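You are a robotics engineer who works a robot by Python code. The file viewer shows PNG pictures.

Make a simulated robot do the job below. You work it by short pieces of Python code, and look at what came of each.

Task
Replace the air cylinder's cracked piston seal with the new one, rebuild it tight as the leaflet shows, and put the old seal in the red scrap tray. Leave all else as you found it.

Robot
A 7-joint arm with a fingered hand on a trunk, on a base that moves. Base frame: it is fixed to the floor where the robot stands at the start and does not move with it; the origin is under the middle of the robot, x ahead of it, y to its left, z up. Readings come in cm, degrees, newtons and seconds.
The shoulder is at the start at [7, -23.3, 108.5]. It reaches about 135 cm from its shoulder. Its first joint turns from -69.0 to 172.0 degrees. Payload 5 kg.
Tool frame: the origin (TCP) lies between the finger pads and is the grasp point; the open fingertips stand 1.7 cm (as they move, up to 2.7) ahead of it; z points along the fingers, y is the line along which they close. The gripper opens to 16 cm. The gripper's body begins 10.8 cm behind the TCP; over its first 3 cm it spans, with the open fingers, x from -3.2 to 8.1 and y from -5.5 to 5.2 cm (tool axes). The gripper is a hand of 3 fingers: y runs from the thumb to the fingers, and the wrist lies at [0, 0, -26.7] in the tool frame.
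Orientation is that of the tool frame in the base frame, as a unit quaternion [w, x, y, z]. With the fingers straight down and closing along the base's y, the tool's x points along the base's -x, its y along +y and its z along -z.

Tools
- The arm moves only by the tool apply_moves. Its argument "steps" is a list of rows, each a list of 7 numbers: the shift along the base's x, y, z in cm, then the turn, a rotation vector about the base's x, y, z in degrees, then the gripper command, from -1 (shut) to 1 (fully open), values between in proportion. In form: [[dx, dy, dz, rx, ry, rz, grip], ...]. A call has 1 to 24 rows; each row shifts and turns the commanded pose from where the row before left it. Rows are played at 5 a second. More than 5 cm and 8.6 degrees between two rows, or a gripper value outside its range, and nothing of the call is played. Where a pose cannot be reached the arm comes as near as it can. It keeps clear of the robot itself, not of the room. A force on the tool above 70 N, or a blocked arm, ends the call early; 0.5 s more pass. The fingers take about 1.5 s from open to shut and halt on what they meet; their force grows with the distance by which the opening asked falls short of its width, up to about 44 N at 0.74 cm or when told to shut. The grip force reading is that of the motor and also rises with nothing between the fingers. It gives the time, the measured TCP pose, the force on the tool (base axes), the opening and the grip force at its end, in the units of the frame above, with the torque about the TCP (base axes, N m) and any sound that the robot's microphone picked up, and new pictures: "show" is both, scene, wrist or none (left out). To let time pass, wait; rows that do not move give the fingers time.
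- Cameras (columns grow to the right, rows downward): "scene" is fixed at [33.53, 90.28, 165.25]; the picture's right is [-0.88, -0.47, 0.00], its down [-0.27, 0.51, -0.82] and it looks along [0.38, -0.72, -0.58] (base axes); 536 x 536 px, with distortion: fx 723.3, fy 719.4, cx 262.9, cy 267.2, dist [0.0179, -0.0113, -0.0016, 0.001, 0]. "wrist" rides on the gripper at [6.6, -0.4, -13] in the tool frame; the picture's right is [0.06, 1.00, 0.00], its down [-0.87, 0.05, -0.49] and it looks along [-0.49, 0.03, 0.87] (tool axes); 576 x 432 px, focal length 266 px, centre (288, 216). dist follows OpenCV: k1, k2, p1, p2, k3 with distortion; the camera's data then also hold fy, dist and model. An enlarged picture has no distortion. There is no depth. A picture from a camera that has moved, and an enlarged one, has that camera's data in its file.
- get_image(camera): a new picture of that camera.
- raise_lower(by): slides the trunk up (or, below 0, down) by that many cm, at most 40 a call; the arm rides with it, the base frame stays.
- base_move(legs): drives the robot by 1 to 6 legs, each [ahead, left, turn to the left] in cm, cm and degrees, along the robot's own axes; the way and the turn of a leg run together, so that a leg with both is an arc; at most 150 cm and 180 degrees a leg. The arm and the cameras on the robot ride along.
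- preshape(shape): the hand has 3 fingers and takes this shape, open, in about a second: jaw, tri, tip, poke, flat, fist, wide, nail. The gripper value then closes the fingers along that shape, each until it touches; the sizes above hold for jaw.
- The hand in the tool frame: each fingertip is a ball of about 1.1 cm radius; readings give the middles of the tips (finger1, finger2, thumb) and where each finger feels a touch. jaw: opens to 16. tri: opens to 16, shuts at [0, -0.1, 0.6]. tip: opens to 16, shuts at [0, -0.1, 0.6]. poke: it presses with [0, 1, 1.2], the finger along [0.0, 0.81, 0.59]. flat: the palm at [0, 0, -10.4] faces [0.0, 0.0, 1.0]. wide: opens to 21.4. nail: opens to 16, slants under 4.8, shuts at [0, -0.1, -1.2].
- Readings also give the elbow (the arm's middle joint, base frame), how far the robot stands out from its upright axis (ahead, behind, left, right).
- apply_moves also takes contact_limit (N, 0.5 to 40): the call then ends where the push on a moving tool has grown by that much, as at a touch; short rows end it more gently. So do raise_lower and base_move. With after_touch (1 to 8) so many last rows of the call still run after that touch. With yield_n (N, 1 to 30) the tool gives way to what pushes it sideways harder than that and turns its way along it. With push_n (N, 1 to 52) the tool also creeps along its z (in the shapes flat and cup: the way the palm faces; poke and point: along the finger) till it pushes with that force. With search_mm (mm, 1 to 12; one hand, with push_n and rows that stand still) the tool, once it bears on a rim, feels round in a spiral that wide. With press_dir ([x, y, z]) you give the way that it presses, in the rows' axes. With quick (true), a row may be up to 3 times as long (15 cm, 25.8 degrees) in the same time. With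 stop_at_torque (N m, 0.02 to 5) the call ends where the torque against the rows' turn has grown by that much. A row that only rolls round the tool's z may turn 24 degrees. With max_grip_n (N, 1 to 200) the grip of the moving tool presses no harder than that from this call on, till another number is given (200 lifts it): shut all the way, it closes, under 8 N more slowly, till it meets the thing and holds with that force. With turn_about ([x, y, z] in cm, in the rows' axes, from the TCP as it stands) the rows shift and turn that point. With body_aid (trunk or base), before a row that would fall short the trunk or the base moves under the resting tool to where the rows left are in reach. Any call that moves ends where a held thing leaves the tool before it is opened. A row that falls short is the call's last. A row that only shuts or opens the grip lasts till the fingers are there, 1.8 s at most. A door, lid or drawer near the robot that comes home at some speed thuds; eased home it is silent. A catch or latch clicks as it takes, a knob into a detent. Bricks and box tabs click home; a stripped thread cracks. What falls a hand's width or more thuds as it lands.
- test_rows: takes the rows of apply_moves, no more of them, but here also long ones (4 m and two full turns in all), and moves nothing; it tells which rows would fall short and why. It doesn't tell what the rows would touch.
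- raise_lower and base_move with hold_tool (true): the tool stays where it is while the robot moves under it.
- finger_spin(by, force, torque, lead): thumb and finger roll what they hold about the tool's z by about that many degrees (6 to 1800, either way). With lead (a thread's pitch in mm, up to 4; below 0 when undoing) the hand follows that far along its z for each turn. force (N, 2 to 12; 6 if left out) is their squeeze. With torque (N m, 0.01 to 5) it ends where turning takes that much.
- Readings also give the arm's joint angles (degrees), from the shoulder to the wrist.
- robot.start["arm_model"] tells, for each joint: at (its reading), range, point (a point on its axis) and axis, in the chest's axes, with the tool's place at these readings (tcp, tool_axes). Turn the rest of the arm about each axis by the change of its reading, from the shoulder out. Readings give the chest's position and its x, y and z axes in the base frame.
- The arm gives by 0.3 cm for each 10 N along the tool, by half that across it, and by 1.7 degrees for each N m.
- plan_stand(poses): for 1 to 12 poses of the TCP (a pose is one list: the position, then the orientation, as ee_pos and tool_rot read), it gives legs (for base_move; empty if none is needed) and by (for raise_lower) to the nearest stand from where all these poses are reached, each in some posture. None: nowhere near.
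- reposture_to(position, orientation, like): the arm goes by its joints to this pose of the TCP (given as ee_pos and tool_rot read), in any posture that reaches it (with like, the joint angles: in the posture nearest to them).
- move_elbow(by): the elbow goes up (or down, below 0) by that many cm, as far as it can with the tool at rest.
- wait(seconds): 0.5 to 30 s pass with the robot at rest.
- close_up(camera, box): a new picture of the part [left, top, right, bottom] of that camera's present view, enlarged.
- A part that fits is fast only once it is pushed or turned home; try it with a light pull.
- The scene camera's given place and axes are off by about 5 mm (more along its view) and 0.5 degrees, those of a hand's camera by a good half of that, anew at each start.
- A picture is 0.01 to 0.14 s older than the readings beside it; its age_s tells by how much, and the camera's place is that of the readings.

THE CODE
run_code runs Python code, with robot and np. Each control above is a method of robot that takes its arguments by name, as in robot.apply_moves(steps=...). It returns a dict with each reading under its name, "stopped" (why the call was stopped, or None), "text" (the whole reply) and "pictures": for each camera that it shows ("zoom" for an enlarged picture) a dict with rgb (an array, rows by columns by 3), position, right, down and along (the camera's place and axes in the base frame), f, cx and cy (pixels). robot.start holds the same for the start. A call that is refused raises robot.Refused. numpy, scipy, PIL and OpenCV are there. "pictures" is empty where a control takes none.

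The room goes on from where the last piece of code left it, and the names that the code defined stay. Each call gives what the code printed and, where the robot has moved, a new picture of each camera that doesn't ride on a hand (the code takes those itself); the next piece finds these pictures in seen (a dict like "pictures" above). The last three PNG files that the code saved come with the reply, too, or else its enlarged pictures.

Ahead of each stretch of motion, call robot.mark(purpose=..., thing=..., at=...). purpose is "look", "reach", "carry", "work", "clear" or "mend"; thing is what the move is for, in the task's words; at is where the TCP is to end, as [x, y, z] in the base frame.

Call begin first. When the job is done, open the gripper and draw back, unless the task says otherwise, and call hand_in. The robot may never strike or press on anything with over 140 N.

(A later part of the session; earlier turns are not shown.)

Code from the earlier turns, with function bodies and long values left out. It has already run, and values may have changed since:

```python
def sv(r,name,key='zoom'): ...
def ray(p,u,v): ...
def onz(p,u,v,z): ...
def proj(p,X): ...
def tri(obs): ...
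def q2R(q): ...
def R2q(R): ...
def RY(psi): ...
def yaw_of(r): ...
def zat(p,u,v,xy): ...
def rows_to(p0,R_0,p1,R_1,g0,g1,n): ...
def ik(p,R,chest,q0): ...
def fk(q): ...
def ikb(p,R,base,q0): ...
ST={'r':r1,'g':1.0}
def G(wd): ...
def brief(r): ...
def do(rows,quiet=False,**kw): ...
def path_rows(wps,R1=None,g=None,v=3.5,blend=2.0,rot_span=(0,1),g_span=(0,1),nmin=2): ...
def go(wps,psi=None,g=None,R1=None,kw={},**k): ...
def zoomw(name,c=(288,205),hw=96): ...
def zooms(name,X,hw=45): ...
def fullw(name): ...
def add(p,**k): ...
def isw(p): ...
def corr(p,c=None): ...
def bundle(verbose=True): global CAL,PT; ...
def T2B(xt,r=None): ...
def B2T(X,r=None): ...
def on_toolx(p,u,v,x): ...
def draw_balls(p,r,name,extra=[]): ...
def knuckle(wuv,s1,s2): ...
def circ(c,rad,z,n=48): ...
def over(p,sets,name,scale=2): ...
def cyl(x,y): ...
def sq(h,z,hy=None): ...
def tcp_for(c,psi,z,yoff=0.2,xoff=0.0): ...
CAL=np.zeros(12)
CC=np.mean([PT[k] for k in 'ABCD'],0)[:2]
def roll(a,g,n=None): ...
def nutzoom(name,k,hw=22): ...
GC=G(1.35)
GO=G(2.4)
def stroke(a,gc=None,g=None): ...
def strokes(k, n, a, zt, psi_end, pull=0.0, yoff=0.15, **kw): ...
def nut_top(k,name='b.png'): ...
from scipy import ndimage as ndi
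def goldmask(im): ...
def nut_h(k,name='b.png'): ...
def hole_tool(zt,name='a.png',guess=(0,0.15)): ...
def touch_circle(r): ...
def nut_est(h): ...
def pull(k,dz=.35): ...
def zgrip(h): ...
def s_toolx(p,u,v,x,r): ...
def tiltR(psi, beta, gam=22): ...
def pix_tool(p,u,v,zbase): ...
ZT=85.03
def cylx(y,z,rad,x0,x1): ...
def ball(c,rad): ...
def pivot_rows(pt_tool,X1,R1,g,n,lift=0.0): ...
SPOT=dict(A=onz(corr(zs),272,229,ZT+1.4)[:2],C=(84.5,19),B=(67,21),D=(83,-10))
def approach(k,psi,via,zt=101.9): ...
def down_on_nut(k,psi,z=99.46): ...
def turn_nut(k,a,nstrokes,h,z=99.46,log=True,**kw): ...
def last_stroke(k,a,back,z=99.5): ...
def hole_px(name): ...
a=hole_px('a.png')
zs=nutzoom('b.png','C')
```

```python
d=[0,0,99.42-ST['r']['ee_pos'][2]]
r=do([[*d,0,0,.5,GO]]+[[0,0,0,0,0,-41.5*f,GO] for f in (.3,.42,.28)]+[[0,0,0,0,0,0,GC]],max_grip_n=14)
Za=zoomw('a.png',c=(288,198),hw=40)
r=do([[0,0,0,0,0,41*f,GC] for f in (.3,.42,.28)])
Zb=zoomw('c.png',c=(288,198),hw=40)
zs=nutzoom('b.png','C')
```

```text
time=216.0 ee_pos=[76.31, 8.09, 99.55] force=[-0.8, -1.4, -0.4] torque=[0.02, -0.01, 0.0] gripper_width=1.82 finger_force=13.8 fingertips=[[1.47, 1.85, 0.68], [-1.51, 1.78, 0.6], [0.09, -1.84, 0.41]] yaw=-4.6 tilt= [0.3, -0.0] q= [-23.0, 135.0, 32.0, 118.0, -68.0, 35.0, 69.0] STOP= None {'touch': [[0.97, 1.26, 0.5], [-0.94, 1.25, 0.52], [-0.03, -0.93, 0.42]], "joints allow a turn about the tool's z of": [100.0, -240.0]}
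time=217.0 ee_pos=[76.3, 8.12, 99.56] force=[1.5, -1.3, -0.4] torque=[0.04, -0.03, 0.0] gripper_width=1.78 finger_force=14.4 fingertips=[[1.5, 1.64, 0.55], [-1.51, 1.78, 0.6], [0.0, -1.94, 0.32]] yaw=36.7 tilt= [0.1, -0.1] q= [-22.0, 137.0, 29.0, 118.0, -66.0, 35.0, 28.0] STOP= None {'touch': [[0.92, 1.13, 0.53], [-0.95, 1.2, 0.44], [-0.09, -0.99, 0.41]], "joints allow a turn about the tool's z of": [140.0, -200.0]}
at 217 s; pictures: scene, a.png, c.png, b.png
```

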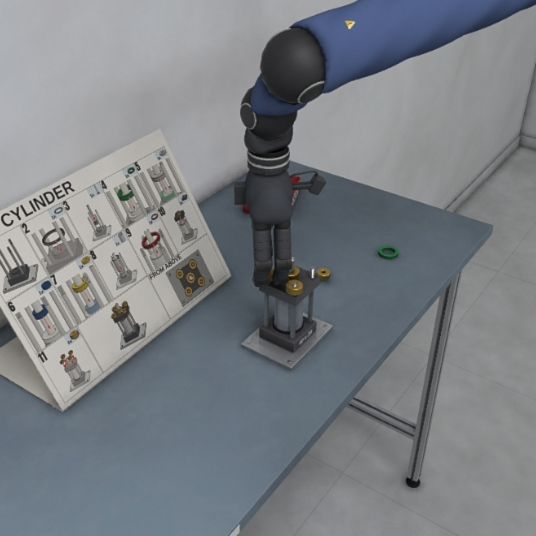

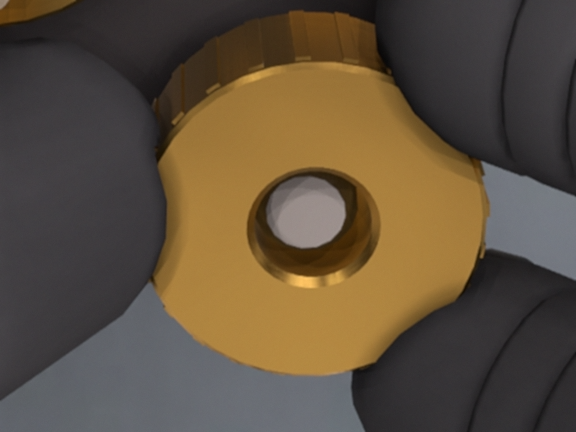

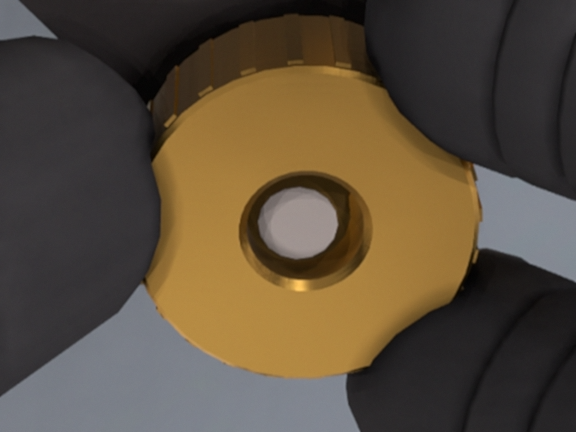

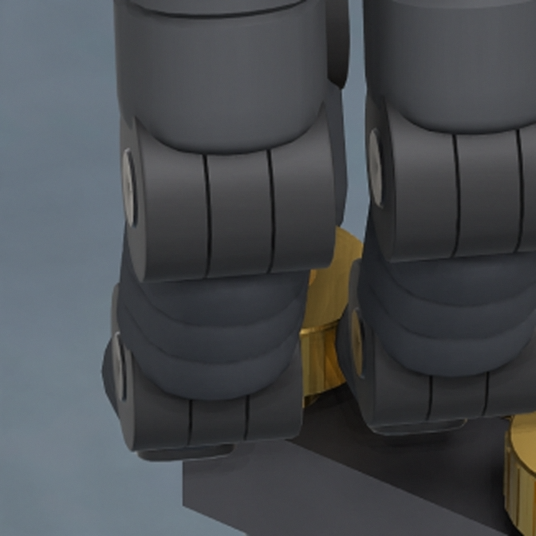

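```python
robot.mark(purpose='carry',thing='second nut',at=[84.5,19,86.9])
r=do([[0,0,0,0,0,0,-1]],max_grip_n=5)
a=hole_px('a.png')
r=do([[0,0,.3,0,0,0,-1],[0,0,.4,0,0,0,-1]],contact_limit=4)
print(a,hole_px('c.png'));zs=nutzoom('b.png','C')
```

```text
time=217.7 ee_pos=[76.29, 8.11, 99.57] force=[2.0, 0.3, 1.7] torque=[0.02, 0.0, -0.01] gripper_width=1.73 finger_force=6.2 fingertips=[[1.46, 1.81, 0.59], [-1.51, 1.78, 0.6], [0.0, -1.94, 0.32]] yaw=36.6 tilt= [0.3, -0.0] q= [-22.0, 137.0, 29.0, 118.0, -66.0, 35.0, 28.0] STOP= None {'mean force': [2.42, -0.17, 0.0], 'touch': [[0.82, 1.21, 0.54], [-1.05, 1.13, 0.59], [-0.11, -1.0, 0.53]], "joints allow a turn about the tool's z of": [140.0, -200.0]}
time=218.5 ee_pos=[76.38, 8.14, 100.33] force=[0.9, 0.5, -0.9] torque=[0.0, 0.0, 0.01] gripper_width=1.66 finger_force=4.7 fingertips=[[1.46, 1.81, 0.59], [-1.44, 1.94, 0.61], [-0.01, -2.04, 0.52]] yaw=36.3 tilt= [0.2, 0.1] q= [-22.0, 137.0, 29.0, 118.0, -66.0, 36.0, 28.0] STOP= None {'touch': [[0.81, 1.18, 0.63], [-1.04, 1.16, 0.61], [-0.19, -1.03, 0.5]], "joints allow a turn about the tool's z of": [140.0, -200.0]}
[291.5 197. ] [292.5 186. ]
at 219 s; pictures: scene, a.png, c.png, b.png
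```

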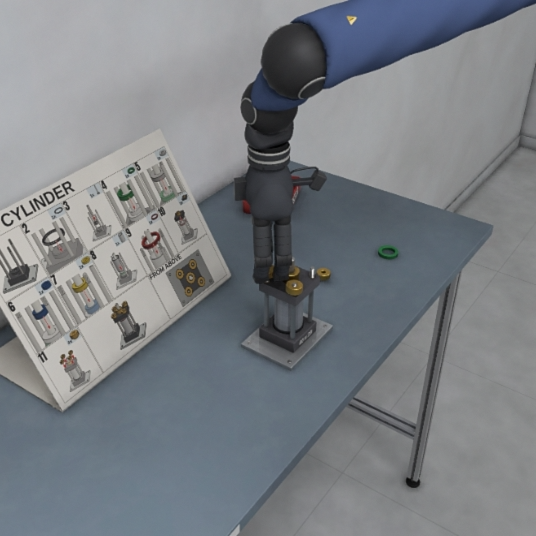

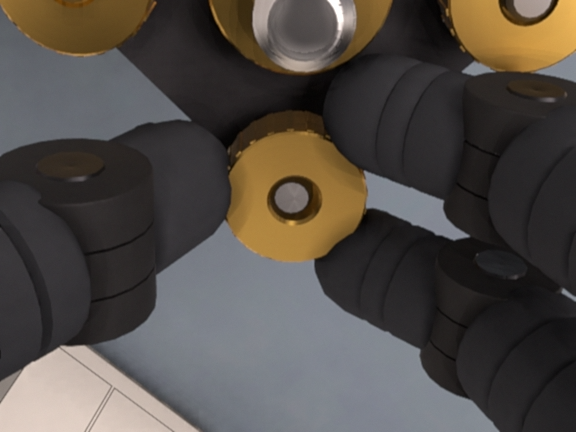

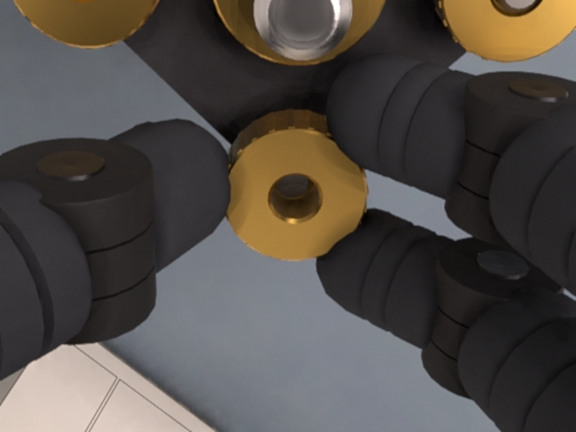

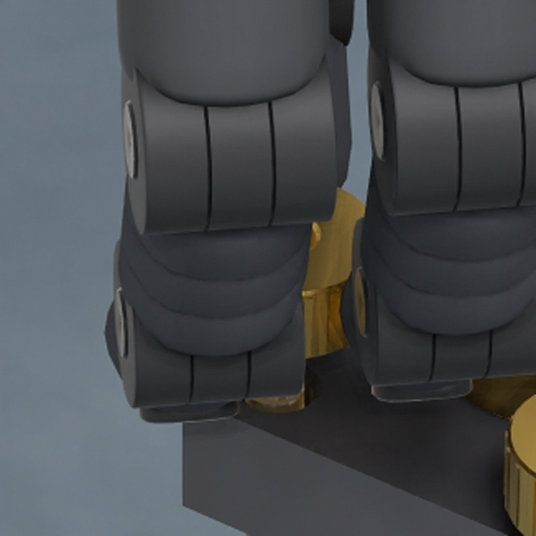

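```python
p=np.array(ST['r']['ee_pos'])
def carry_down(wps,psi=None,v=2.0,n=7,lim=2.5,blend=3,step=.25):
    r=go(wps,psi=psi,blend=blend,v=v,rot_span=(.15,.8))
    if r['stopped']: return r
    return do([[0,0,-step,0,0,0,-1]]*n,contact_limit=lim)
r=carry_down([[p[0],p[1],103.0],[83.5,18,101],[84.5,19,95],[84.5,19,87.6]],blend=[1.2,4,3])
Z20=zoomw('a.png');zs=zooms('b.png',T2B([0,0,.5]),30)
```

```text
time=222.5 ee_pos=[84.42, 19.0, 87.48] force=[0.7, 1.1, -0.9] torque=[0.01, 0.0, 0.0] gripper_width=1.65 finger_force=4.6 fingertips=[[1.46, 1.81, 0.59], [-1.44, 1.94, 0.61], [-0.01, -2.04, 0.52]] yaw=36.3 tilt= [0.4, 0.1] q= [-46.0, 141.0, 44.0, 111.0, -64.0, 25.0, 35.0] STOP= None {'touch': [[0.83, 1.36, 0.61], [-1.0, 1.22, 0.68], [-0.21, -1.09, 0.52]], "joints allow a turn about the tool's z of": [140.0, -210.0]}
time=223.9 ee_pos=[84.54, 18.93, 86.82] force=[0.4, 0.0, -0.2] torque=[-0.02, 0.01, 0.0] gripper_width=1.73 finger_force=5.1 fingertips=[[1.46, 1.81, 0.59], [-1.44, 1.94, 0.61], [-0.01, -2.04, 0.52]] yaw=36.3 tilt= [0.4, 0.1] q= [-46.0, 141.0, 44.0, 111.0, -64.0, 24.0, 36.0] STOP= stopped in row 5: the force on the tool changed by as much as was asked; the commanded pose now lies on the row's line, as far along as the tool got {'touch': [[0.85, 1.22, 0.62], [-0.97, 1.21, 0.56], [-0.1, -0.95, 0.6]], "joints allow a turn about the tool's z of": [140.0, -210.0], 'stopped in row 5': "the force on the tool changed by as much as was asked; the commanded pose now lies on the row's line, as far along as the tool got"}
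at 224 s; pictures: scene, a.png, b.png
```

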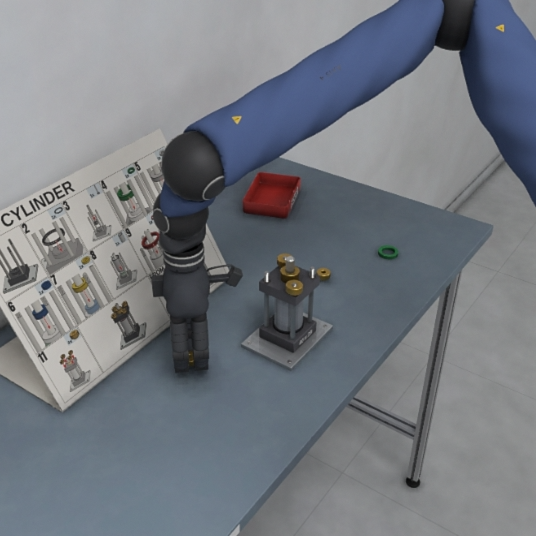

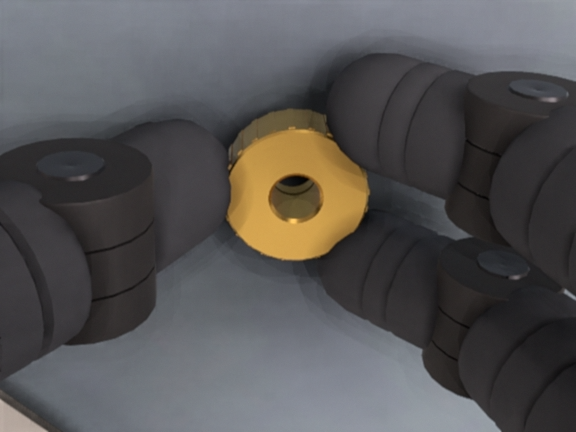

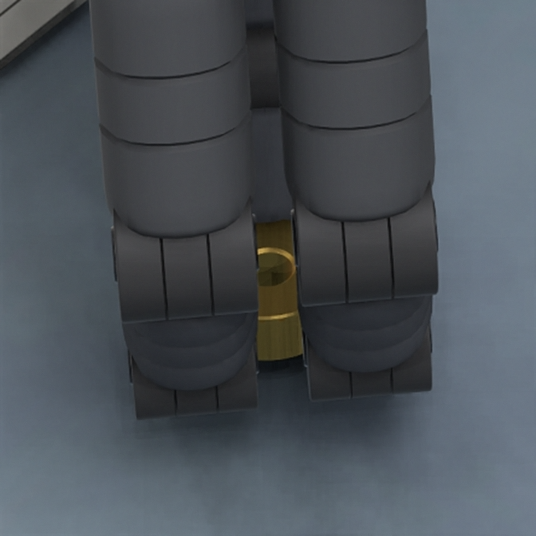

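```python
PSI=dict(A=58.9,C=16.5,B=-31.1,D=-73.5);SW=43
def let_go(wd,name=None):
    robot.mark(purpose='clear',thing='part set down',at=[float(x) for x in np.array(ST['r']['ee_pos'])+[0,0,3]])
    return do([[0,0,0,0,0,0,G(wd)]],quiet=True)
r=let_go(2.7)
a=hole_px('c.png');Zc=zoomw('c.png');SPOT['C']=onz(corr(Zc),*a,ZT+1.4)[:2];print(SPOT['C'])
r=approach('B',PSI['B']-SW/2+3,[[84.5,19,97],[79,16,105.5]])
Z20=zoomw('a.png');over(Z20,[np.vstack([circ(PT[k],1.3,98.97) for k in 'BD']),circ(CC,1.5,99.1)],'a.png',1);print(B2T(PT['B']))
```

```text
[84.35364669 19.05747756]
time=229.4 ee_pos=[71.1, 8.9, 101.74] force=[0.3, -0.3, -0.1] torque=[0.0, 0.02, -0.01] gripper_width=2.7 finger_force=0.1 fingertips=[[1.41, 2.36, 0.61], [-1.46, 2.41, 0.63], [0.03, -2.6, 0.44]] yaw=-49.5 tilt= [-0.4, 0.0] q= [-19.0, 133.0, 34.0, 123.0, -72.0, 37.0, 117.0] STOP= None {"joints allow a turn about the tool's z of": [50.0, -290.0]}
[0.11572791 0.15499825 2.56007711]
at 229 s; pictures: scene, c.png, a.png
```

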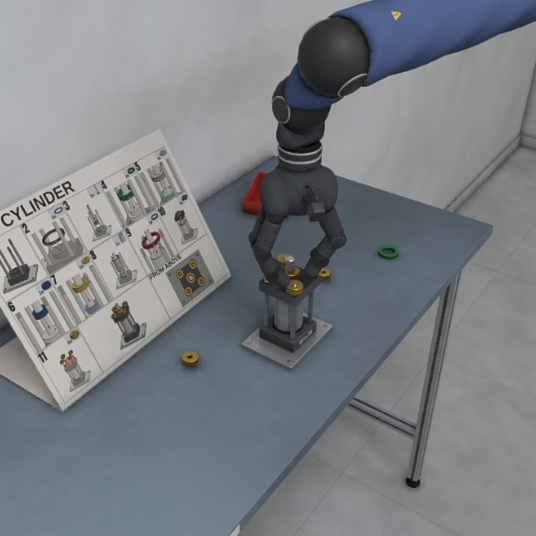

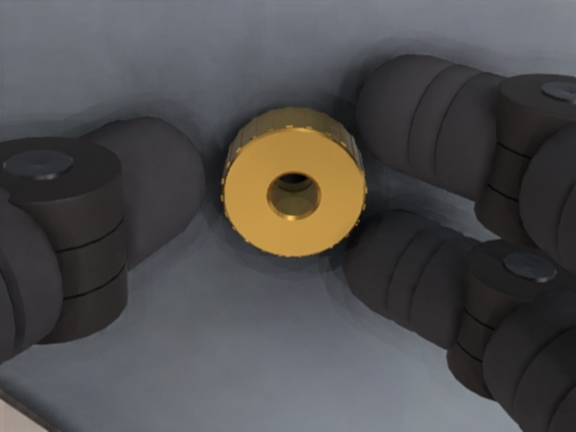

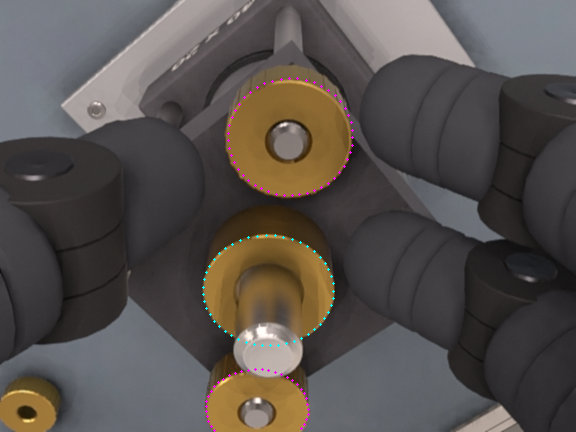

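```python
add(Z20,B=(288,141),D=(256.5,414),rod=(267,357),s1=(96,110));bundle(False)
print({k:PT[k].round(2).tolist() for k in ['A','B','C','D','rod']},CAL.round(2))
def undo(k,n=32):
    r=down_on_nut(k,PSI[k]-SW/2,99.42)
    if r['stopped']: return
    robot.mark(purpose='work',thing='nut',at=list(r['ee_pos']))
    r=do([[0,0,0,0,0,0,GC]],max_grip_n=14);print(touch_circle(r))
    r=do(roll(SW,GC,4),stop_at_torque=0.6);print(touch_circle(r))
    if r['stopped'] or abs(r['torque'][2])>.15: return
    return turn_nut(k,SW,n,98.99,z=99.42)
h=undo('B',33)
Z20=zoomw('a.png',c=(288,198),hw=48);zs=nutzoom('b.png','B')
```

```text
{'A': [70.43, 3.91, 99.18], 'B': [71.11, 9.08, 99.19], 'C': [76.27, 8.4, 99.16], 'D': [75.58, 3.21, 99.13], 'rod': [73.35, 6.1, 101.51]} [-0.39  0.05  0.07 -0.71 -0.26  0.3   0.24  0.06  0.3   0.08  0.26 -0.01]
time=230.7 ee_pos=[71.0, 8.96, 99.54] force=[-0.1, -0.3, 0.6] torque=[-0.02, -0.02, -0.02] gripper_width=2.51 finger_force=0.0 fingertips=[[1.52, 2.35, 0.64], [-1.51, 2.29, 0.55], [-0.03, -2.37, 0.46]] yaw=-52.6 tilt= [-0.3, -0.0] q= [-20.0, 132.0, 34.0, 124.0, -71.0, 35.0, 121.0] STOP= None {"joints allow a turn about the tool's z of": [50.0, -290.0]}
time=232.0 ee_pos=[70.97, 8.94, 99.59] force=[-0.6, -1.9, 0.6] torque=[-0.01, 0.03, 0.02] gripper_width=1.74 finger_force=14.2 fingertips=[[1.52, 1.75, 0.5], [-1.5, 1.63, 0.5], [0.01, -1.87, 0.39]] yaw=-52.5 tilt= [-0.2, 0.1] q= [-20.0, 132.0, 34.0, 124.0, -71.0, 35.0, 121.0] STOP= None {'mean force': [-0.69, -0.57, 0.17], 'touch': [[0.93, 1.14, 0.68], [-0.95, 1.16, 0.69], [-0.01, -1.02, 0.73]], "joints allow a turn about the tool's z of": [50.0, -290.0]}
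[-0.01937641  0.26861751  1.28865162]
time=233.2 ee_pos=[70.93, 8.93, 99.7] force=[3.6, -3.7, 2.8] torque=[-0.07, -0.04, -0.05] gripper_width=1.59 finger_force=13.7 fingertips=[[1.44, 1.46, 0.42], [-1.45, 1.7, 0.55], [0.01, -1.87, 0.39]] yaw=-9.9 tilt= [-0.1, 0.0] q= [-19.0, 134.0, 31.0, 125.0, -68.0, 35.0, 78.0] STOP= None {'touch': [[0.78, 1.08, 0.7], [-1.1, 1.08, 0.71], [-0.07, -0.97, 0.6]], "joints allow a turn about the tool's z of": [90.0, -250.0]}
[-0.16        0.26853659  1.24180227]
t=238.3 h~99.03 pos=[71.16, 8.98, 99.38] F=[2.8, -1.4, 0.1] Tz=-0.09 ff=13.8 yaw=-9.3 est=[[-0.37, 0.08], [-0.16, 0.27]] stop=None
t=243.7 h~99.06 pos=[71.12, 8.86, 99.53] F=[2.9, -2.1, -0.1] Tz=-0.06 ff=14.0 yaw=-9.6 est=[[0.12, -0.05], [-0.01, 0.11]] stop=None
t=249.0 h~99.10 pos=[71.13, 8.92, 99.3] F=[-2.7, -1.0, -0.2] Tz=0.0 ff=8.1 yaw=-9.6 est=[[0.0, 0.09], [-0.02, 0.2]] stop=None
t=254.2 h~99.13 pos=[71.14, 8.92, 99.35] F=[3.9, -3.6, -0.8] Tz=0.01 ff=14.0 yaw=-9.6 est=[[0.0, 0.02], [-0.02, 0.27]] stop=None
t=260.2 h~99.17 pos=[71.16, 8.88, 99.35] F=[3.1, -4.2, 0.5] Tz=-0.08 ff=14.0 yaw=-9.6 est=[[-0.0, 0.02], [-0.14, 0.25]] stop=None
t=266.2 h~99.20 pos=[71.1, 8.84, 99.45] F=[4.0, -2.7, 0.5] Tz=-0.02 ff=13.5 yaw=-9.6 est=[[0.03, 0.06], [0.01, 0.24]] stop=None
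t=272.3 h~99.24 pos=[70.99, 8.8, 99.45] F=[3.4, -2.8, -0.5] Tz=-0.03 ff=13.6 yaw=-9.2 est=[[-0.02, 0.11], [-0.11, 0.34]] stop=None
t=277.5 h~99.28 pos=[71.04, 8.78, 99.48] F=[2.4, -3.0, 0.2] Tz=-0.03 ff=14.2 yaw=-9.5 est=[[-0.17, 0.13], [-0.09, 0.19]] stop=None
t=282.7 h~99.31 pos=[71.07, 8.87, 99.33] F=[2.7, -1.8, 0.0] Tz=-0.03 ff=14.2 yaw=-9.8 est=[[-0.17, 0.05], [0.03, 0.28]] stop=None
t=287.9 h~99.35 pos=[71.04, 8.76, 99.48] F=[0.5, -3.8, -0.3] Tz=0.0 ff=13.8 yaw=-9.4 est=[[-0.15, 0.1], [-0.16, 0.21]] stop=None
t=293.1 h~99.38 pos=[70.9, 8.98, 99.38] F=[0.9, -4.1, 1.0] Tz=0.0 ff=13.9 yaw=-9.6 est=[[-0.06, 0.29], [-0.03, 0.25]] stop=None
at 293 s; pictures: scene, x.png, a.png, b.png
```

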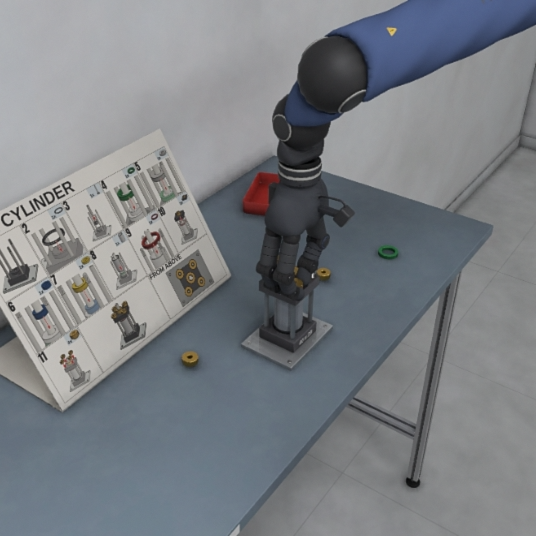

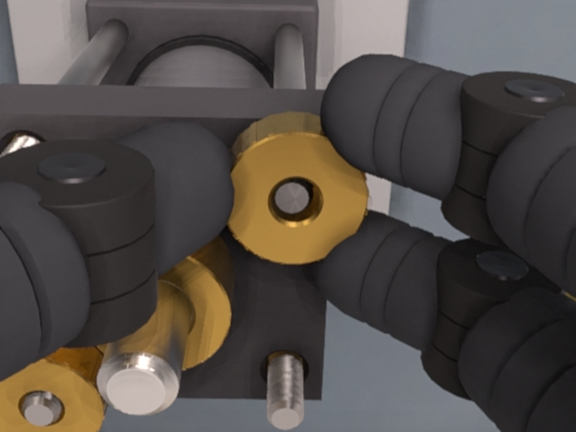

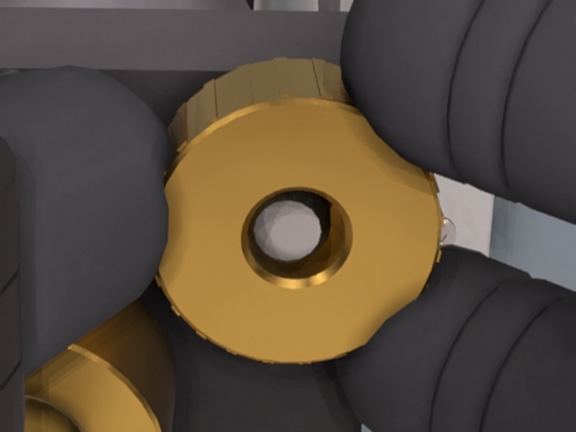

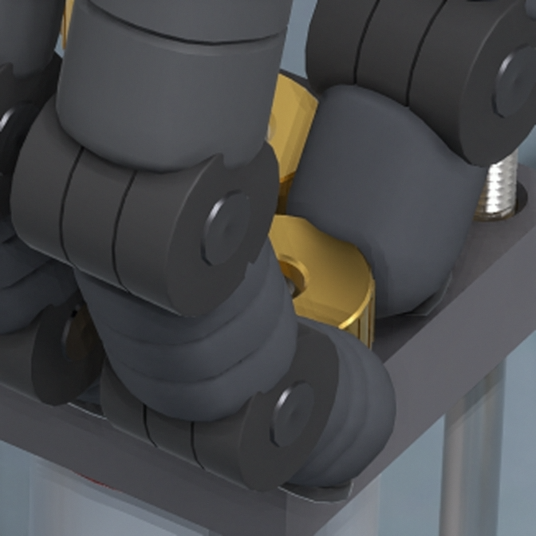

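```python
def lift_off(k):
    f=np.array(ST['r']['force']);d=np.clip(f*0.025,-.1,.1)
    robot.mark(purpose='carry',thing='nut',at=[*map(float,SPOT[k]),86.9])
    r=do([[d[0],d[1],0,0,0,0,-1],[0,0,0,0,0,0,-1]],max_grip_n=5,quiet=True)
    zoomw('a.png')
    r=do([[0,0,.3,0,0,0,-1],[0,0,.4,0,0,0,-1]],contact_limit=4)
    zoomw('c.png');return r
r=lift_off('B')
```

```text
time=294.7 ee_pos=[70.91, 8.96, 100.08] force=[-0.7, -0.8, -0.6] torque=[0.0, 0.01, 0.02] gripper_width=1.89 finger_force=3.4 fingertips=[[1.53, 1.75, 0.45], [-1.44, 1.87, 0.59], [-0.02, -1.95, 0.43]] yaw=-10.0 tilt= [-0.1, 0.1] q= [-19.0, 134.0, 31.0, 124.0, -68.0, 36.0, 78.0] STOP= None {'touch': [[0.86, 1.27, 0.54], [-0.99, 1.24, 0.54], [-0.1, -1.0, 0.48]], "joints allow a turn about the tool's z of": [90.0, -250.0]}
at 295 s; pictures: scene, a.png, c.png
```

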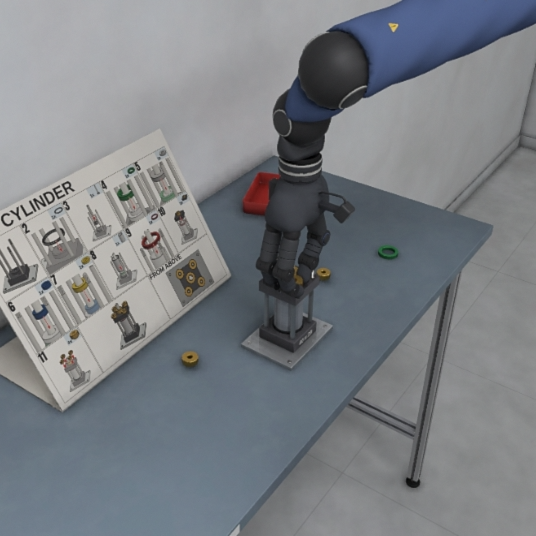

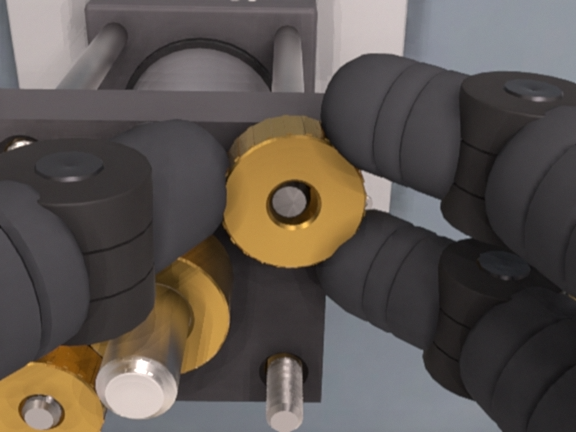

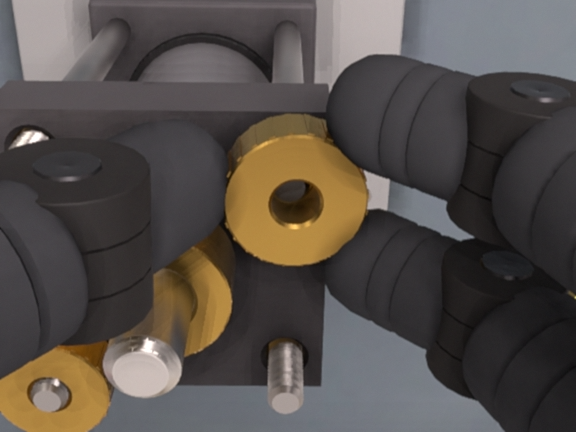

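```python
p=np.array(ST['r']['ee_pos'])
r=carry_down([[p[0],p[1],103.0],[67.5,20,101],[67,21,95],[67,21,87.6]],blend=[1.2,4,3])
if 'left the tool' not in str(r['stopped']):
    r=let_go(2.7)
    a=hole_px('c.png');Zc=zoomw('c.png');SPOT['B']=onz(corr(Zc),*a,ZT+1.4)[:2];print(SPOT['B'])
    r=approach('D',PSI['D']-SW/2+3,[[67,21,97],[69,16,105.5]])
    Z20=zoomw('a.png');over(Z20,[np.vstack([circ(PT[k],1.3,98.97) for k in 'D']),circ(CC,1.5,99.1)],'a.png',1);print(B2T(PT['D']))
```

```text
time=298.8 ee_pos=[67.25, 20.79, 87.59] force=[-0.1, 0.2, 0.4] torque=[-0.01, 0.04, 0.0] gripper_width=1.71 finger_force=3.8 fingertips=[[1.47, 1.79, 0.56], [-1.44, 1.87, 0.59], [0.03, -2.0, 0.49]] yaw=-10.0 tilt= [-0.1, 0.1] q= [-39.0, 137.0, 46.0, 134.0, -62.0, 22.0, 99.0] STOP= None {'touch': [[0.77, 1.2, 0.45], [-0.98, 1.15, 0.62], [-0.22, -1.01, 0.54]], "joints allow a turn about the tool's z of": [70.0, -270.0]}
time=300.2 ee_pos=[67.14, 20.87, 86.9] force=[-0.3, -0.9, 1.5] torque=[-0.02, -0.01, -0.01] gripper_width=1.72 finger_force=4.0 fingertips=[[1.47, 1.79, 0.56], [-1.44, 1.87, 0.59], [0.03, -2.0, 0.49]] yaw=-9.9 tilt= [0.1, 0.2] q= [-39.0, 137.0, 46.0, 134.0, -62.0, 21.0, 100.0] STOP= stopped in row 5: the force on the tool changed by as much as was asked; the commanded pose now lies on the row's line, as far along as the tool got {'touch': [[0.84, 1.3, 0.55], [-1.03, 1.21, 0.64], [-0.05, -1.55, 1.14]], "joints allow a turn about the tool's z of": [70.0, -270.0], 'stopped in row 5': "the force on the tool changed by as much as was asked; the commanded pose now lies on the row's line, as far along as the tool got"}
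[67.0341825  21.15168821]
time=305.1 ee_pos=[75.3, 3.1, 101.95] force=[0.0, 0.8, -0.7] torque=[-0.02, 0.0, 0.04] gripper_width=2.48 finger_force=0.0 fingertips=[[1.53, 2.27, 0.64], [-1.57, 2.27, 0.68], [0.05, -2.47, 0.5]] yaw=-91.9 tilt= [-0.3, 0.0] q= [-18.0, 133.0, 27.0, 116.0, -72.0, 37.0, 149.0] STOP= None {"joints allow a turn about the tool's z of": [20.0, -320.0]}
[0.11574242 0.29326612 2.82328639]
at 305 s; pictures: scene, c.png, a.png
```

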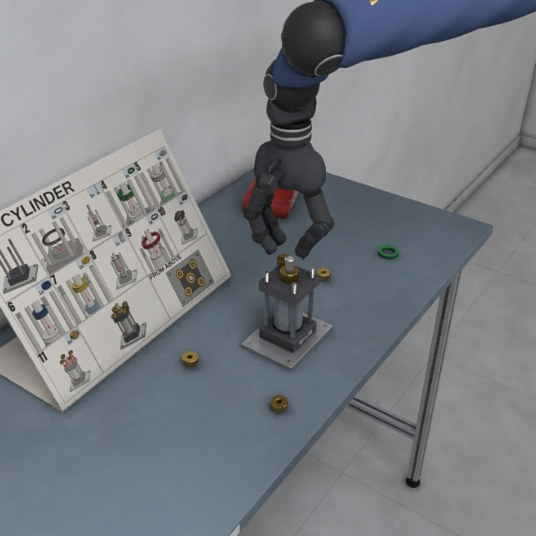

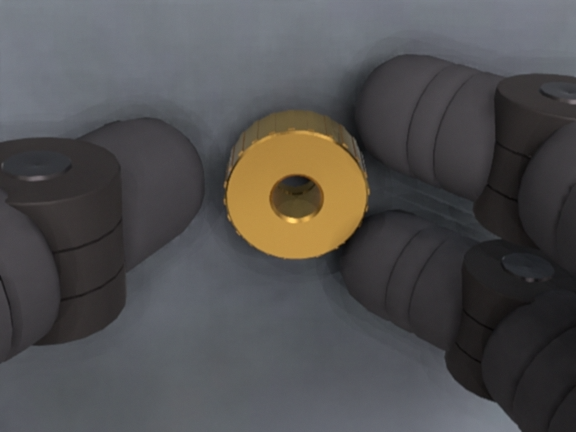

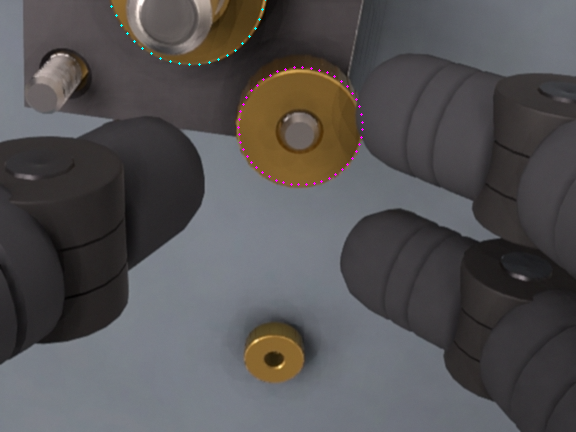

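```python
add(Z20,D=(299,131.5),A=(42,97),rod=(167,17));bundle(False)
print({k:PT[k].round(2).tolist() for k in ['A','B','C','D','rod']},CAL.round(2))
print('nut A at',onz(corr(Z20),274,359,ZT+1.4))
h=undo('D',33)
Z20=zoomw('a.png',c=(288,198),hw=48);zs=nutzoom('b.png','D')
```

```text
{'A': [70.4, 3.89, 99.23], 'B': [71.1, 9.08, 99.21], 'C': [76.25, 8.4, 99.18], 'D': [75.57, 3.21, 99.15], 'rod': [73.33, 6.1, 101.54]} [-0.37  0.06  0.05 -0.68 -0.26  0.31  0.1  -0.02  0.48  0.16  0.25  0.04]
nut A at [ 75.159113   -12.51473254  86.43      ]
time=306.6 ee_pos=[75.42, 3.24, 99.35] force=[0.0, 0.1, -0.5] torque=[-0.02, 0.01, -0.02] gripper_width=2.33 finger_force=0.0 fingertips=[[1.46, 2.16, 0.69], [-1.47, 2.16, 0.58], [-0.02, -2.53, 0.58]] yaw=-95.0 tilt= [0.1, 0.1] q= [-20.0, 132.0, 27.0, 118.0, -71.0, 34.0, 154.0] STOP= None {"joints allow a turn about the tool's z of": [20.0, -330.0]}
time=307.7 ee_pos=[75.37, 3.24, 99.33] force=[-1.9, -0.6, -0.2] torque=[-0.01, 0.01, 0.02] gripper_width=1.88 finger_force=9.9 fingertips=[[1.49, 1.84, 0.6], [-1.52, 1.71, 0.47], [-0.02, -1.98, 0.41]] yaw=-95.0 tilt= [0.1, 0.1] q= [-20.0, 132.0, 27.0, 118.0, -71.0, 34.0, 154.0] STOP= None {'mean force': [-0.58, 0.14, -0.01], 'touch': [[0.96, 1.34, 0.55], [-0.93, 0.99, 0.48], [0.29, -0.97, 0.36]], "joints allow a turn about the tool's z of": [20.0, -330.0]}
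[0.17215859 0.31634361 1.29173004]
time=309.1 ee_pos=[75.38, 3.14, 99.36] force=[4.1, -5.4, -0.2] torque=[-0.02, -0.04, -0.05] gripper_width=1.63 finger_force=14.2 fingertips=[[1.44, 1.88, 0.64], [-1.53, 1.6, 0.43], [0.03, -1.92, 0.51]] yaw=-52.0 tilt= [0.1, 0.2] q= [-18.0, 134.0, 24.0, 118.0, -67.0, 35.0, 111.0] STOP= None {'touch': [[1.05, 1.17, 0.55], [-0.86, 1.15, 0.53], [0.21, -0.87, 0.46]], "joints allow a turn about the tool's z of": [60.0, -280.0]}
[0.10330498 0.36687442 1.24146774]
t=315.1 h~99.03 pos=[75.48, 3.08, 99.36] F=[-1.2, -2.1, -0.5] Tz=-0.04 ff=14.0 yaw=-51.7 est=[[-0.15, 0.07], [0.1, 0.37]] stop=None
t=320.4 h~99.06 pos=[75.52, 2.98, 99.43] F=[-1.1, -2.6, -0.1] Tz=-0.02 ff=13.8 yaw=-52.0 est=[[-0.11, 0.04], [0.09, 0.26]] stop=None
t=325.7 h~99.10 pos=[75.4, 3.1, 99.48] F=[-1.0, -2.4, -0.6] Tz=-0.05 ff=14.4 yaw=-52.2 est=[[-0.04, -0.03], [0.04, 0.23]] stop=None
t=331.0 h~99.13 pos=[75.38, 2.99, 99.37] F=[0.9, -3.1, 0.4] Tz=-0.04 ff=13.9 yaw=-51.7 est=[[-0.21, -0.01], [-0.1, 0.29]] stop=None
t=336.2 h~99.17 pos=[75.44, 3.1, 99.45] F=[-0.2, -1.8, -0.2] Tz=-0.05 ff=12.0 yaw=-52.2 est=[[-0.1, 0.3], [0.04, 0.28]] stop=None
t=341.3 h~99.20 pos=[75.36, 3.14, 99.34] F=[1.6, -3.7, 0.7] Tz=-0.04 ff=13.8 yaw=-52.0 est=[[-0.09, -0.07], [-0.13, 0.29]] stop=None
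t=346.6 h~99.24 pos=[75.58, 3.09, 99.52] F=[-0.4, -4.4, -0.3] Tz=-0.03 ff=14.4 yaw=-52.5 est=[[-0.21, 0.2], [0.0, 0.27]] stop=None
t=352.2 h~99.28 pos=[75.45, 3.11, 99.46] F=[-1.3, -5.2, 0.5] Tz=-0.08 ff=13.9 yaw=-52.0 est=[[0.05, -0.02], [0.1, 0.24]] stop=None
t=357.9 h~99.31 pos=[75.38, 3.19, 99.36] F=[-2.5, -2.5, 0.1] Tz=-0.06 ff=14.3 yaw=-51.8 est=[[-0.19, 0.07], [0.03, 0.3]] stop=None
t=363.2 h~99.35 pos=[75.5, 3.03, 99.45] F=[1.2, -1.8, 0.1] Tz=0.0 ff=10.4 yaw=-52.0 est=[[-0.25, 0.06]] stop=None
t=368.5 h~99.38 pos=[75.43, 3.14, 99.32] F=[-1.9, -4.8, -0.1] Tz=-0.03 ff=14.0 yaw=-52.1 est=[[0.08, -0.0], [0.09, 0.27]] stop=None
at 369 s; pictures: scene, x.png, a.png, b.png
```

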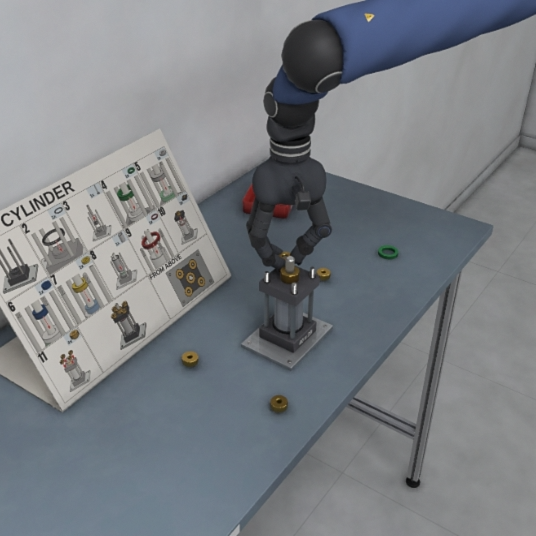

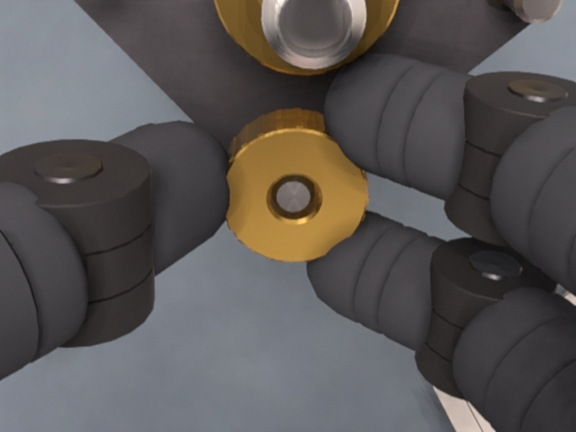

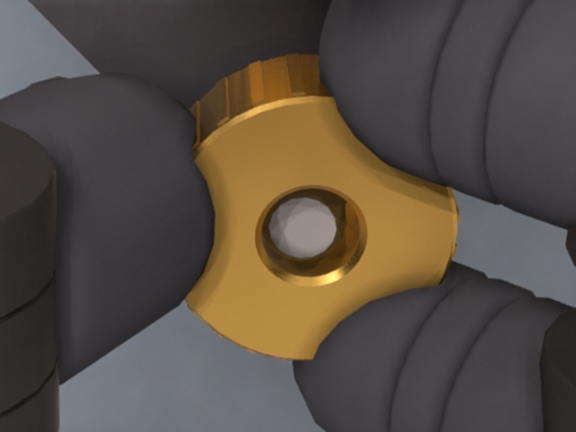

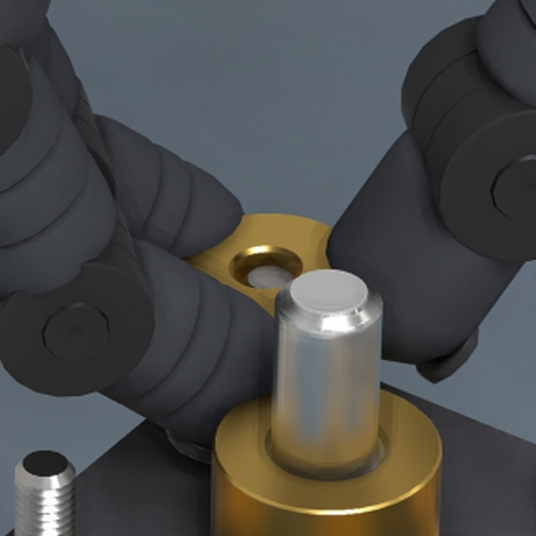

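```python
robot.mark(purpose='carry',thing='fourth nut',at=[83,-10,86.9])
r=do([[-.03,-.06,0,0,0,-1.5,GO],[0,0,0,0,0,-1.5,GO],[0,0,0,0,0,0,-1]],max_grip_n=5)
zoomw('a.png')
r=do([[0,0,.3,0,0,0,-1],[0,0,.4,0,0,0,-1]],contact_limit=4)
zoomw('c.png');zs=nutzoom('b.png','D')
```

```text
time=370.0 ee_pos=[75.35, 3.17, 99.48] force=[0.8, -1.0, 1.4] torque=[-0.01, 0.01, -0.01] gripper_width=0.82 finger_force=4.5 fingertips=[[1.44, 1.64, 0.7], [-1.56, 1.54, 0.72], [-0.01, -1.79, 0.61]] yaw=-55.2 tilt= [0.2, 0.3] q= [-18.0, 134.0, 24.0, 118.0, -67.0, 35.0, 114.0] STOP= None {'touch': [[0.99, 1.09, 0.72], [-1.0, 1.15, 0.66], [0.11, -0.97, 0.6]], "joints allow a turn about the tool's z of": [60.0, -290.0]}
time=370.8 ee_pos=[75.31, 3.12, 100.12] force=[1.9, 0.5, -0.4] torque=[-0.02, -0.02, 0.02] gripper_width=1.06 finger_force=5.1 fingertips=[[1.44, 1.64, 0.7], [-1.56, 1.51, 0.68], [-0.02, -1.89, 0.51]] yaw=-55.0 tilt= [0.2, 0.4] q= [-18.0, 134.0, 24.0, 118.0, -68.0, 36.0, 114.0] STOP= None {'touch': [[1.06, 1.08, 0.57], [-1.01, 1.14, 0.63], [0.07, -1.04, 0.47]], "joints allow a turn about the tool's z of": [60.0, -290.0]}
at 371 s; pictures: scene, a.png, c.png, b.png
```

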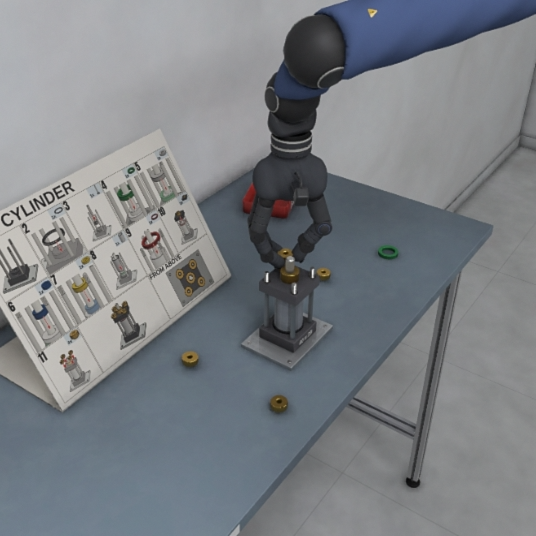

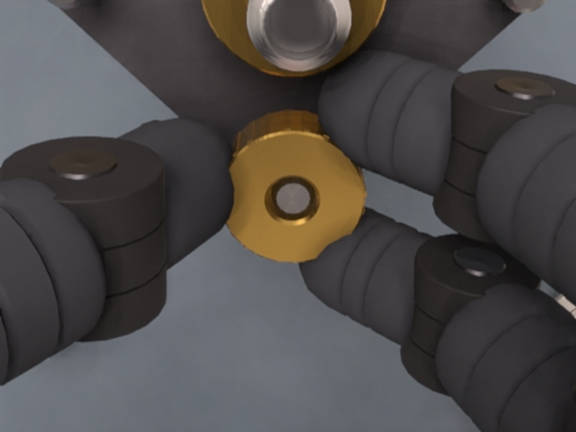

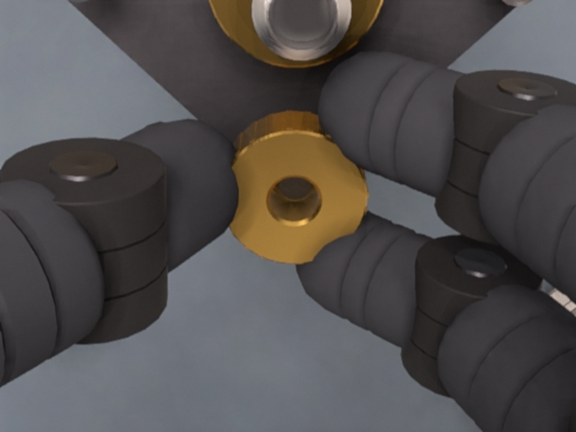

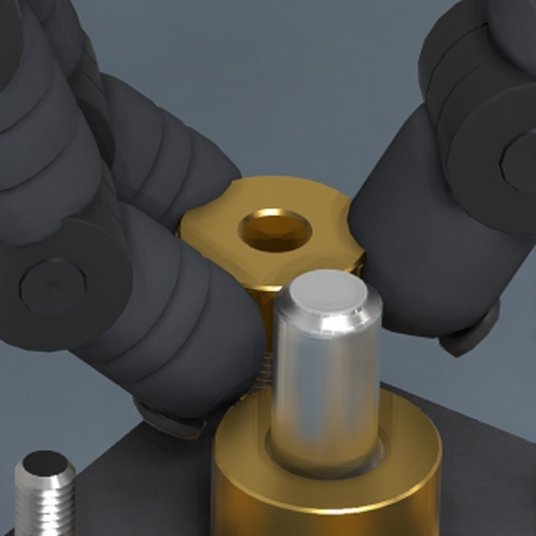

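```python
robot.mark(purpose='mend',thing='fourth nut',at=[75.35,3.15,99.45])
r=do([[0,0,-.35,0,0,0,-1],[0,0,-.3,0,0,0,-1],[0,0,0,0,0,0,G(2.6)],[0,0,0,0,0,0,G(2.6)]])
zoomw('a.png')
r=do([[0,0,0,0,0,0,-1],[0,0,0,0,0,0,-1]],max_grip_n=5)
robot.mark(purpose='carry',thing='fourth nut',at=[83,-10,86.9])
r=do([[0,0,.3,0,0,0,-1],[0,0,.4,0,0,0,-1]],contact_limit=4)
zoomw('c.png');zs=nutzoom('b.png','D')
```

```text
time=372.6 ee_pos=[75.3, 3.22, 99.45] force=[0.5, 0.6, 0.2] torque=[-0.01, 0.0, -0.02] gripper_width=2.45 finger_force=0.1 fingertips=[[1.53, 2.24, 0.69], [-1.5, 2.32, 0.54], [-0.1, -2.57, 0.44]] yaw=-55.0 tilt= [0.1, 0.4] q= [-18.0, 134.0, 24.0, 118.0, -67.0, 35.0, 114.0] STOP= None {'mean force': [-0.09, -0.3, -0.12], "joints allow a turn about the tool's z of": [60.0, -290.0]}
time=373.8 ee_pos=[75.31, 3.22, 99.45] force=[0.9, 0.1, -0.6] torque=[-0.02, 0.02, 0.02] gripper_width=1.67 finger_force=3.9 fingertips=[[1.5, 1.82, 0.58], [-1.54, 2.01, 0.72], [0.0, -1.99, 0.55]] yaw=-55.0 tilt= [0.2, 0.3] q= [-18.0, 134.0, 24.0, 118.0, -67.0, 35.0, 114.0] STOP= None {'mean force': [0.25, -0.02, 0.36], 'touch': [[0.75, 1.0, 0.6], [-1.03, 1.24, 0.72], [-0.01, -0.95, 0.48]], "joints allow a turn about the tool's z of": [60.0, -290.0]}
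time=374.7 ee_pos=[75.33, 3.08, 100.17] force=[-0.6, -0.7, -1.5] torque=[-0.03, -0.03, 0.0] gripper_width=1.73 finger_force=4.5 fingertips=[[1.5, 1.82, 0.58], [-1.48, 1.92, 0.59], [-0.03, -1.87, 0.5]] yaw=-55.0 tilt= [0.2, 0.3] q= [-18.0, 134.0, 24.0, 118.0, -68.0, 36.0, 114.0] STOP= None {'touch': [[0.88, 1.14, 0.8], [-0.87, 1.3, 0.87], [0.1, -1.03, 0.71]], "joints allow a turn about the tool's z of": [60.0, -290.0]}
at 375 s; pictures: scene, a.png, c.png, b.png
```

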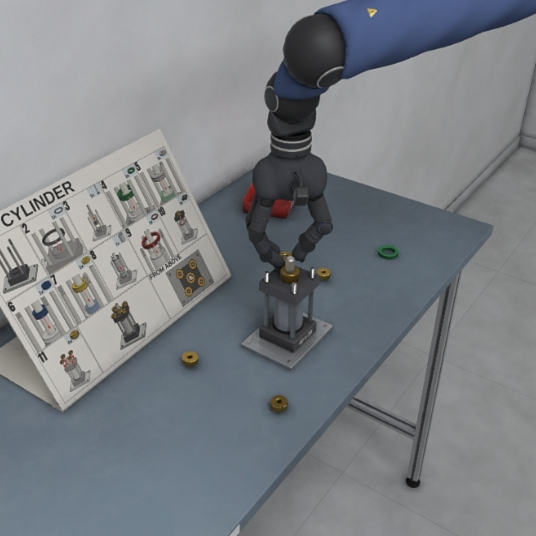

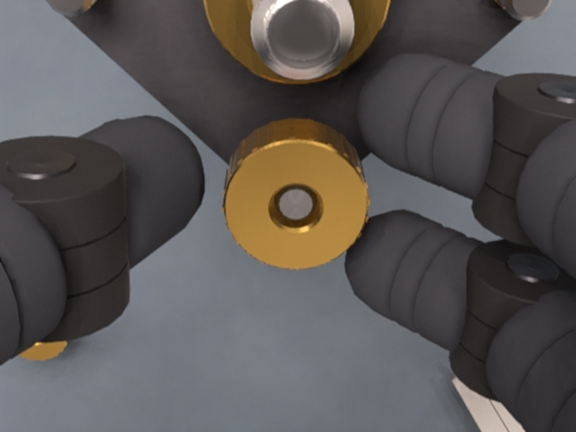

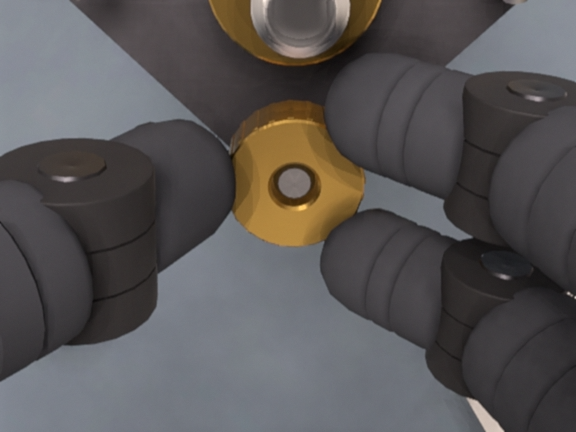

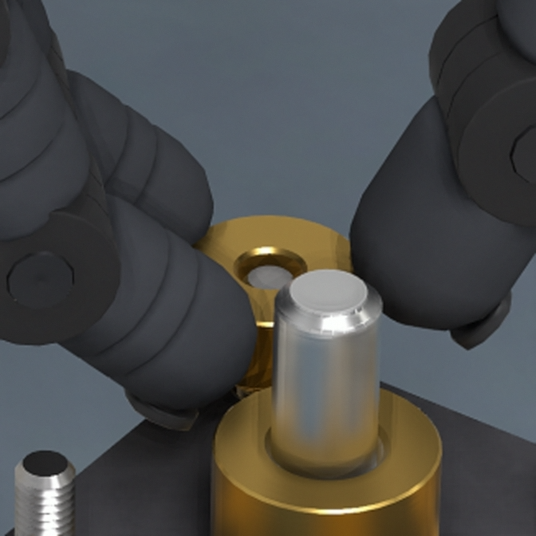

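```python
robot.mark(purpose='work',thing='fourth nut',at=[75.4,3.15,99.42])
rows=[[0,0,0,0,0,0,GO],[.04,0,-.4,0,0,0,GO],[0,0,-.33,0,0,0,GO]]+stroke(40)[1:]+stroke(40)
rows[3][5]-=0.5;rows[-1][5]+=0.5
r=do(rows,max_grip_n=12)
Z20=zoomw('a.png',c=(288,198),hw=48)
```

```text
time=379.4 ee_pos=[75.49, 3.17, 99.44] force=[-0.5, -1.7, -0.6] torque=[0.03, -0.02, -0.07] gripper_width=2.04 finger_force=11.3 fingertips=[[1.55, 1.85, 0.55], [-1.47, 1.72, 0.53], [0.0, -1.98, 0.45]] yaw=-55.7 tilt= [0.1, 0.4] q= [-18.0, 134.0, 24.0, 118.0, -68.0, 35.0, 115.0] STOP= None {'touch': [[0.93, 1.13, 0.55], [-0.96, 1.26, 0.55], [0.06, -1.06, 0.45]], "joints allow a turn about the tool's z of": [60.0, -290.0]}
at 379 s; pictures: scene, a.png
```

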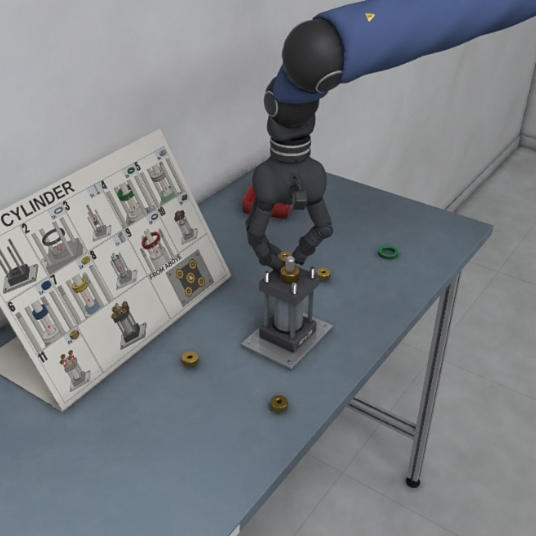

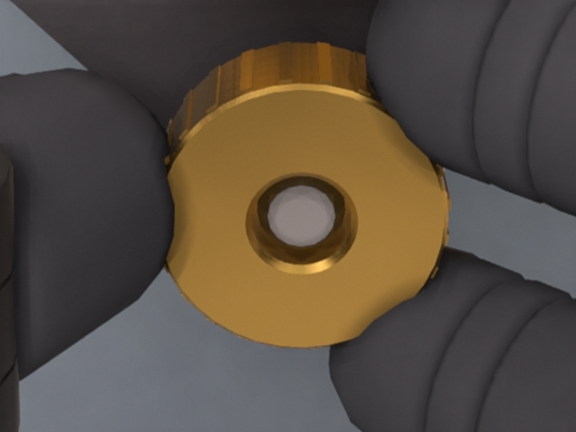

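```python
r=do(stroke(41),max_grip_n=13)
Z20=zoomw('a.png',c=(288,198),hw=48);zs=nutzoom('b.png','D')
```

```text
time=381.5 ee_pos=[75.52, 3.01, 99.29] force=[1.5, -6.8, -0.8] torque=[-0.04, -0.06, -0.08] gripper_width=1.82 finger_force=12.5 fingertips=[[1.55, 1.85, 0.55], [-1.53, 1.51, 0.45], [-0.03, -1.83, 0.4]] yaw=-55.7 tilt= [-0.0, 0.4] q= [-18.0, 134.0, 24.0, 118.0, -68.0, 35.0, 115.0] STOP= None {'touch': [[1.06, 1.26, 0.55], [-0.87, 0.96, 0.52], [0.17, -0.94, 0.4]], "joints allow a turn about the tool's z of": [60.0, -290.0]}
at 382 s; pictures: scene, a.png, b.png
```

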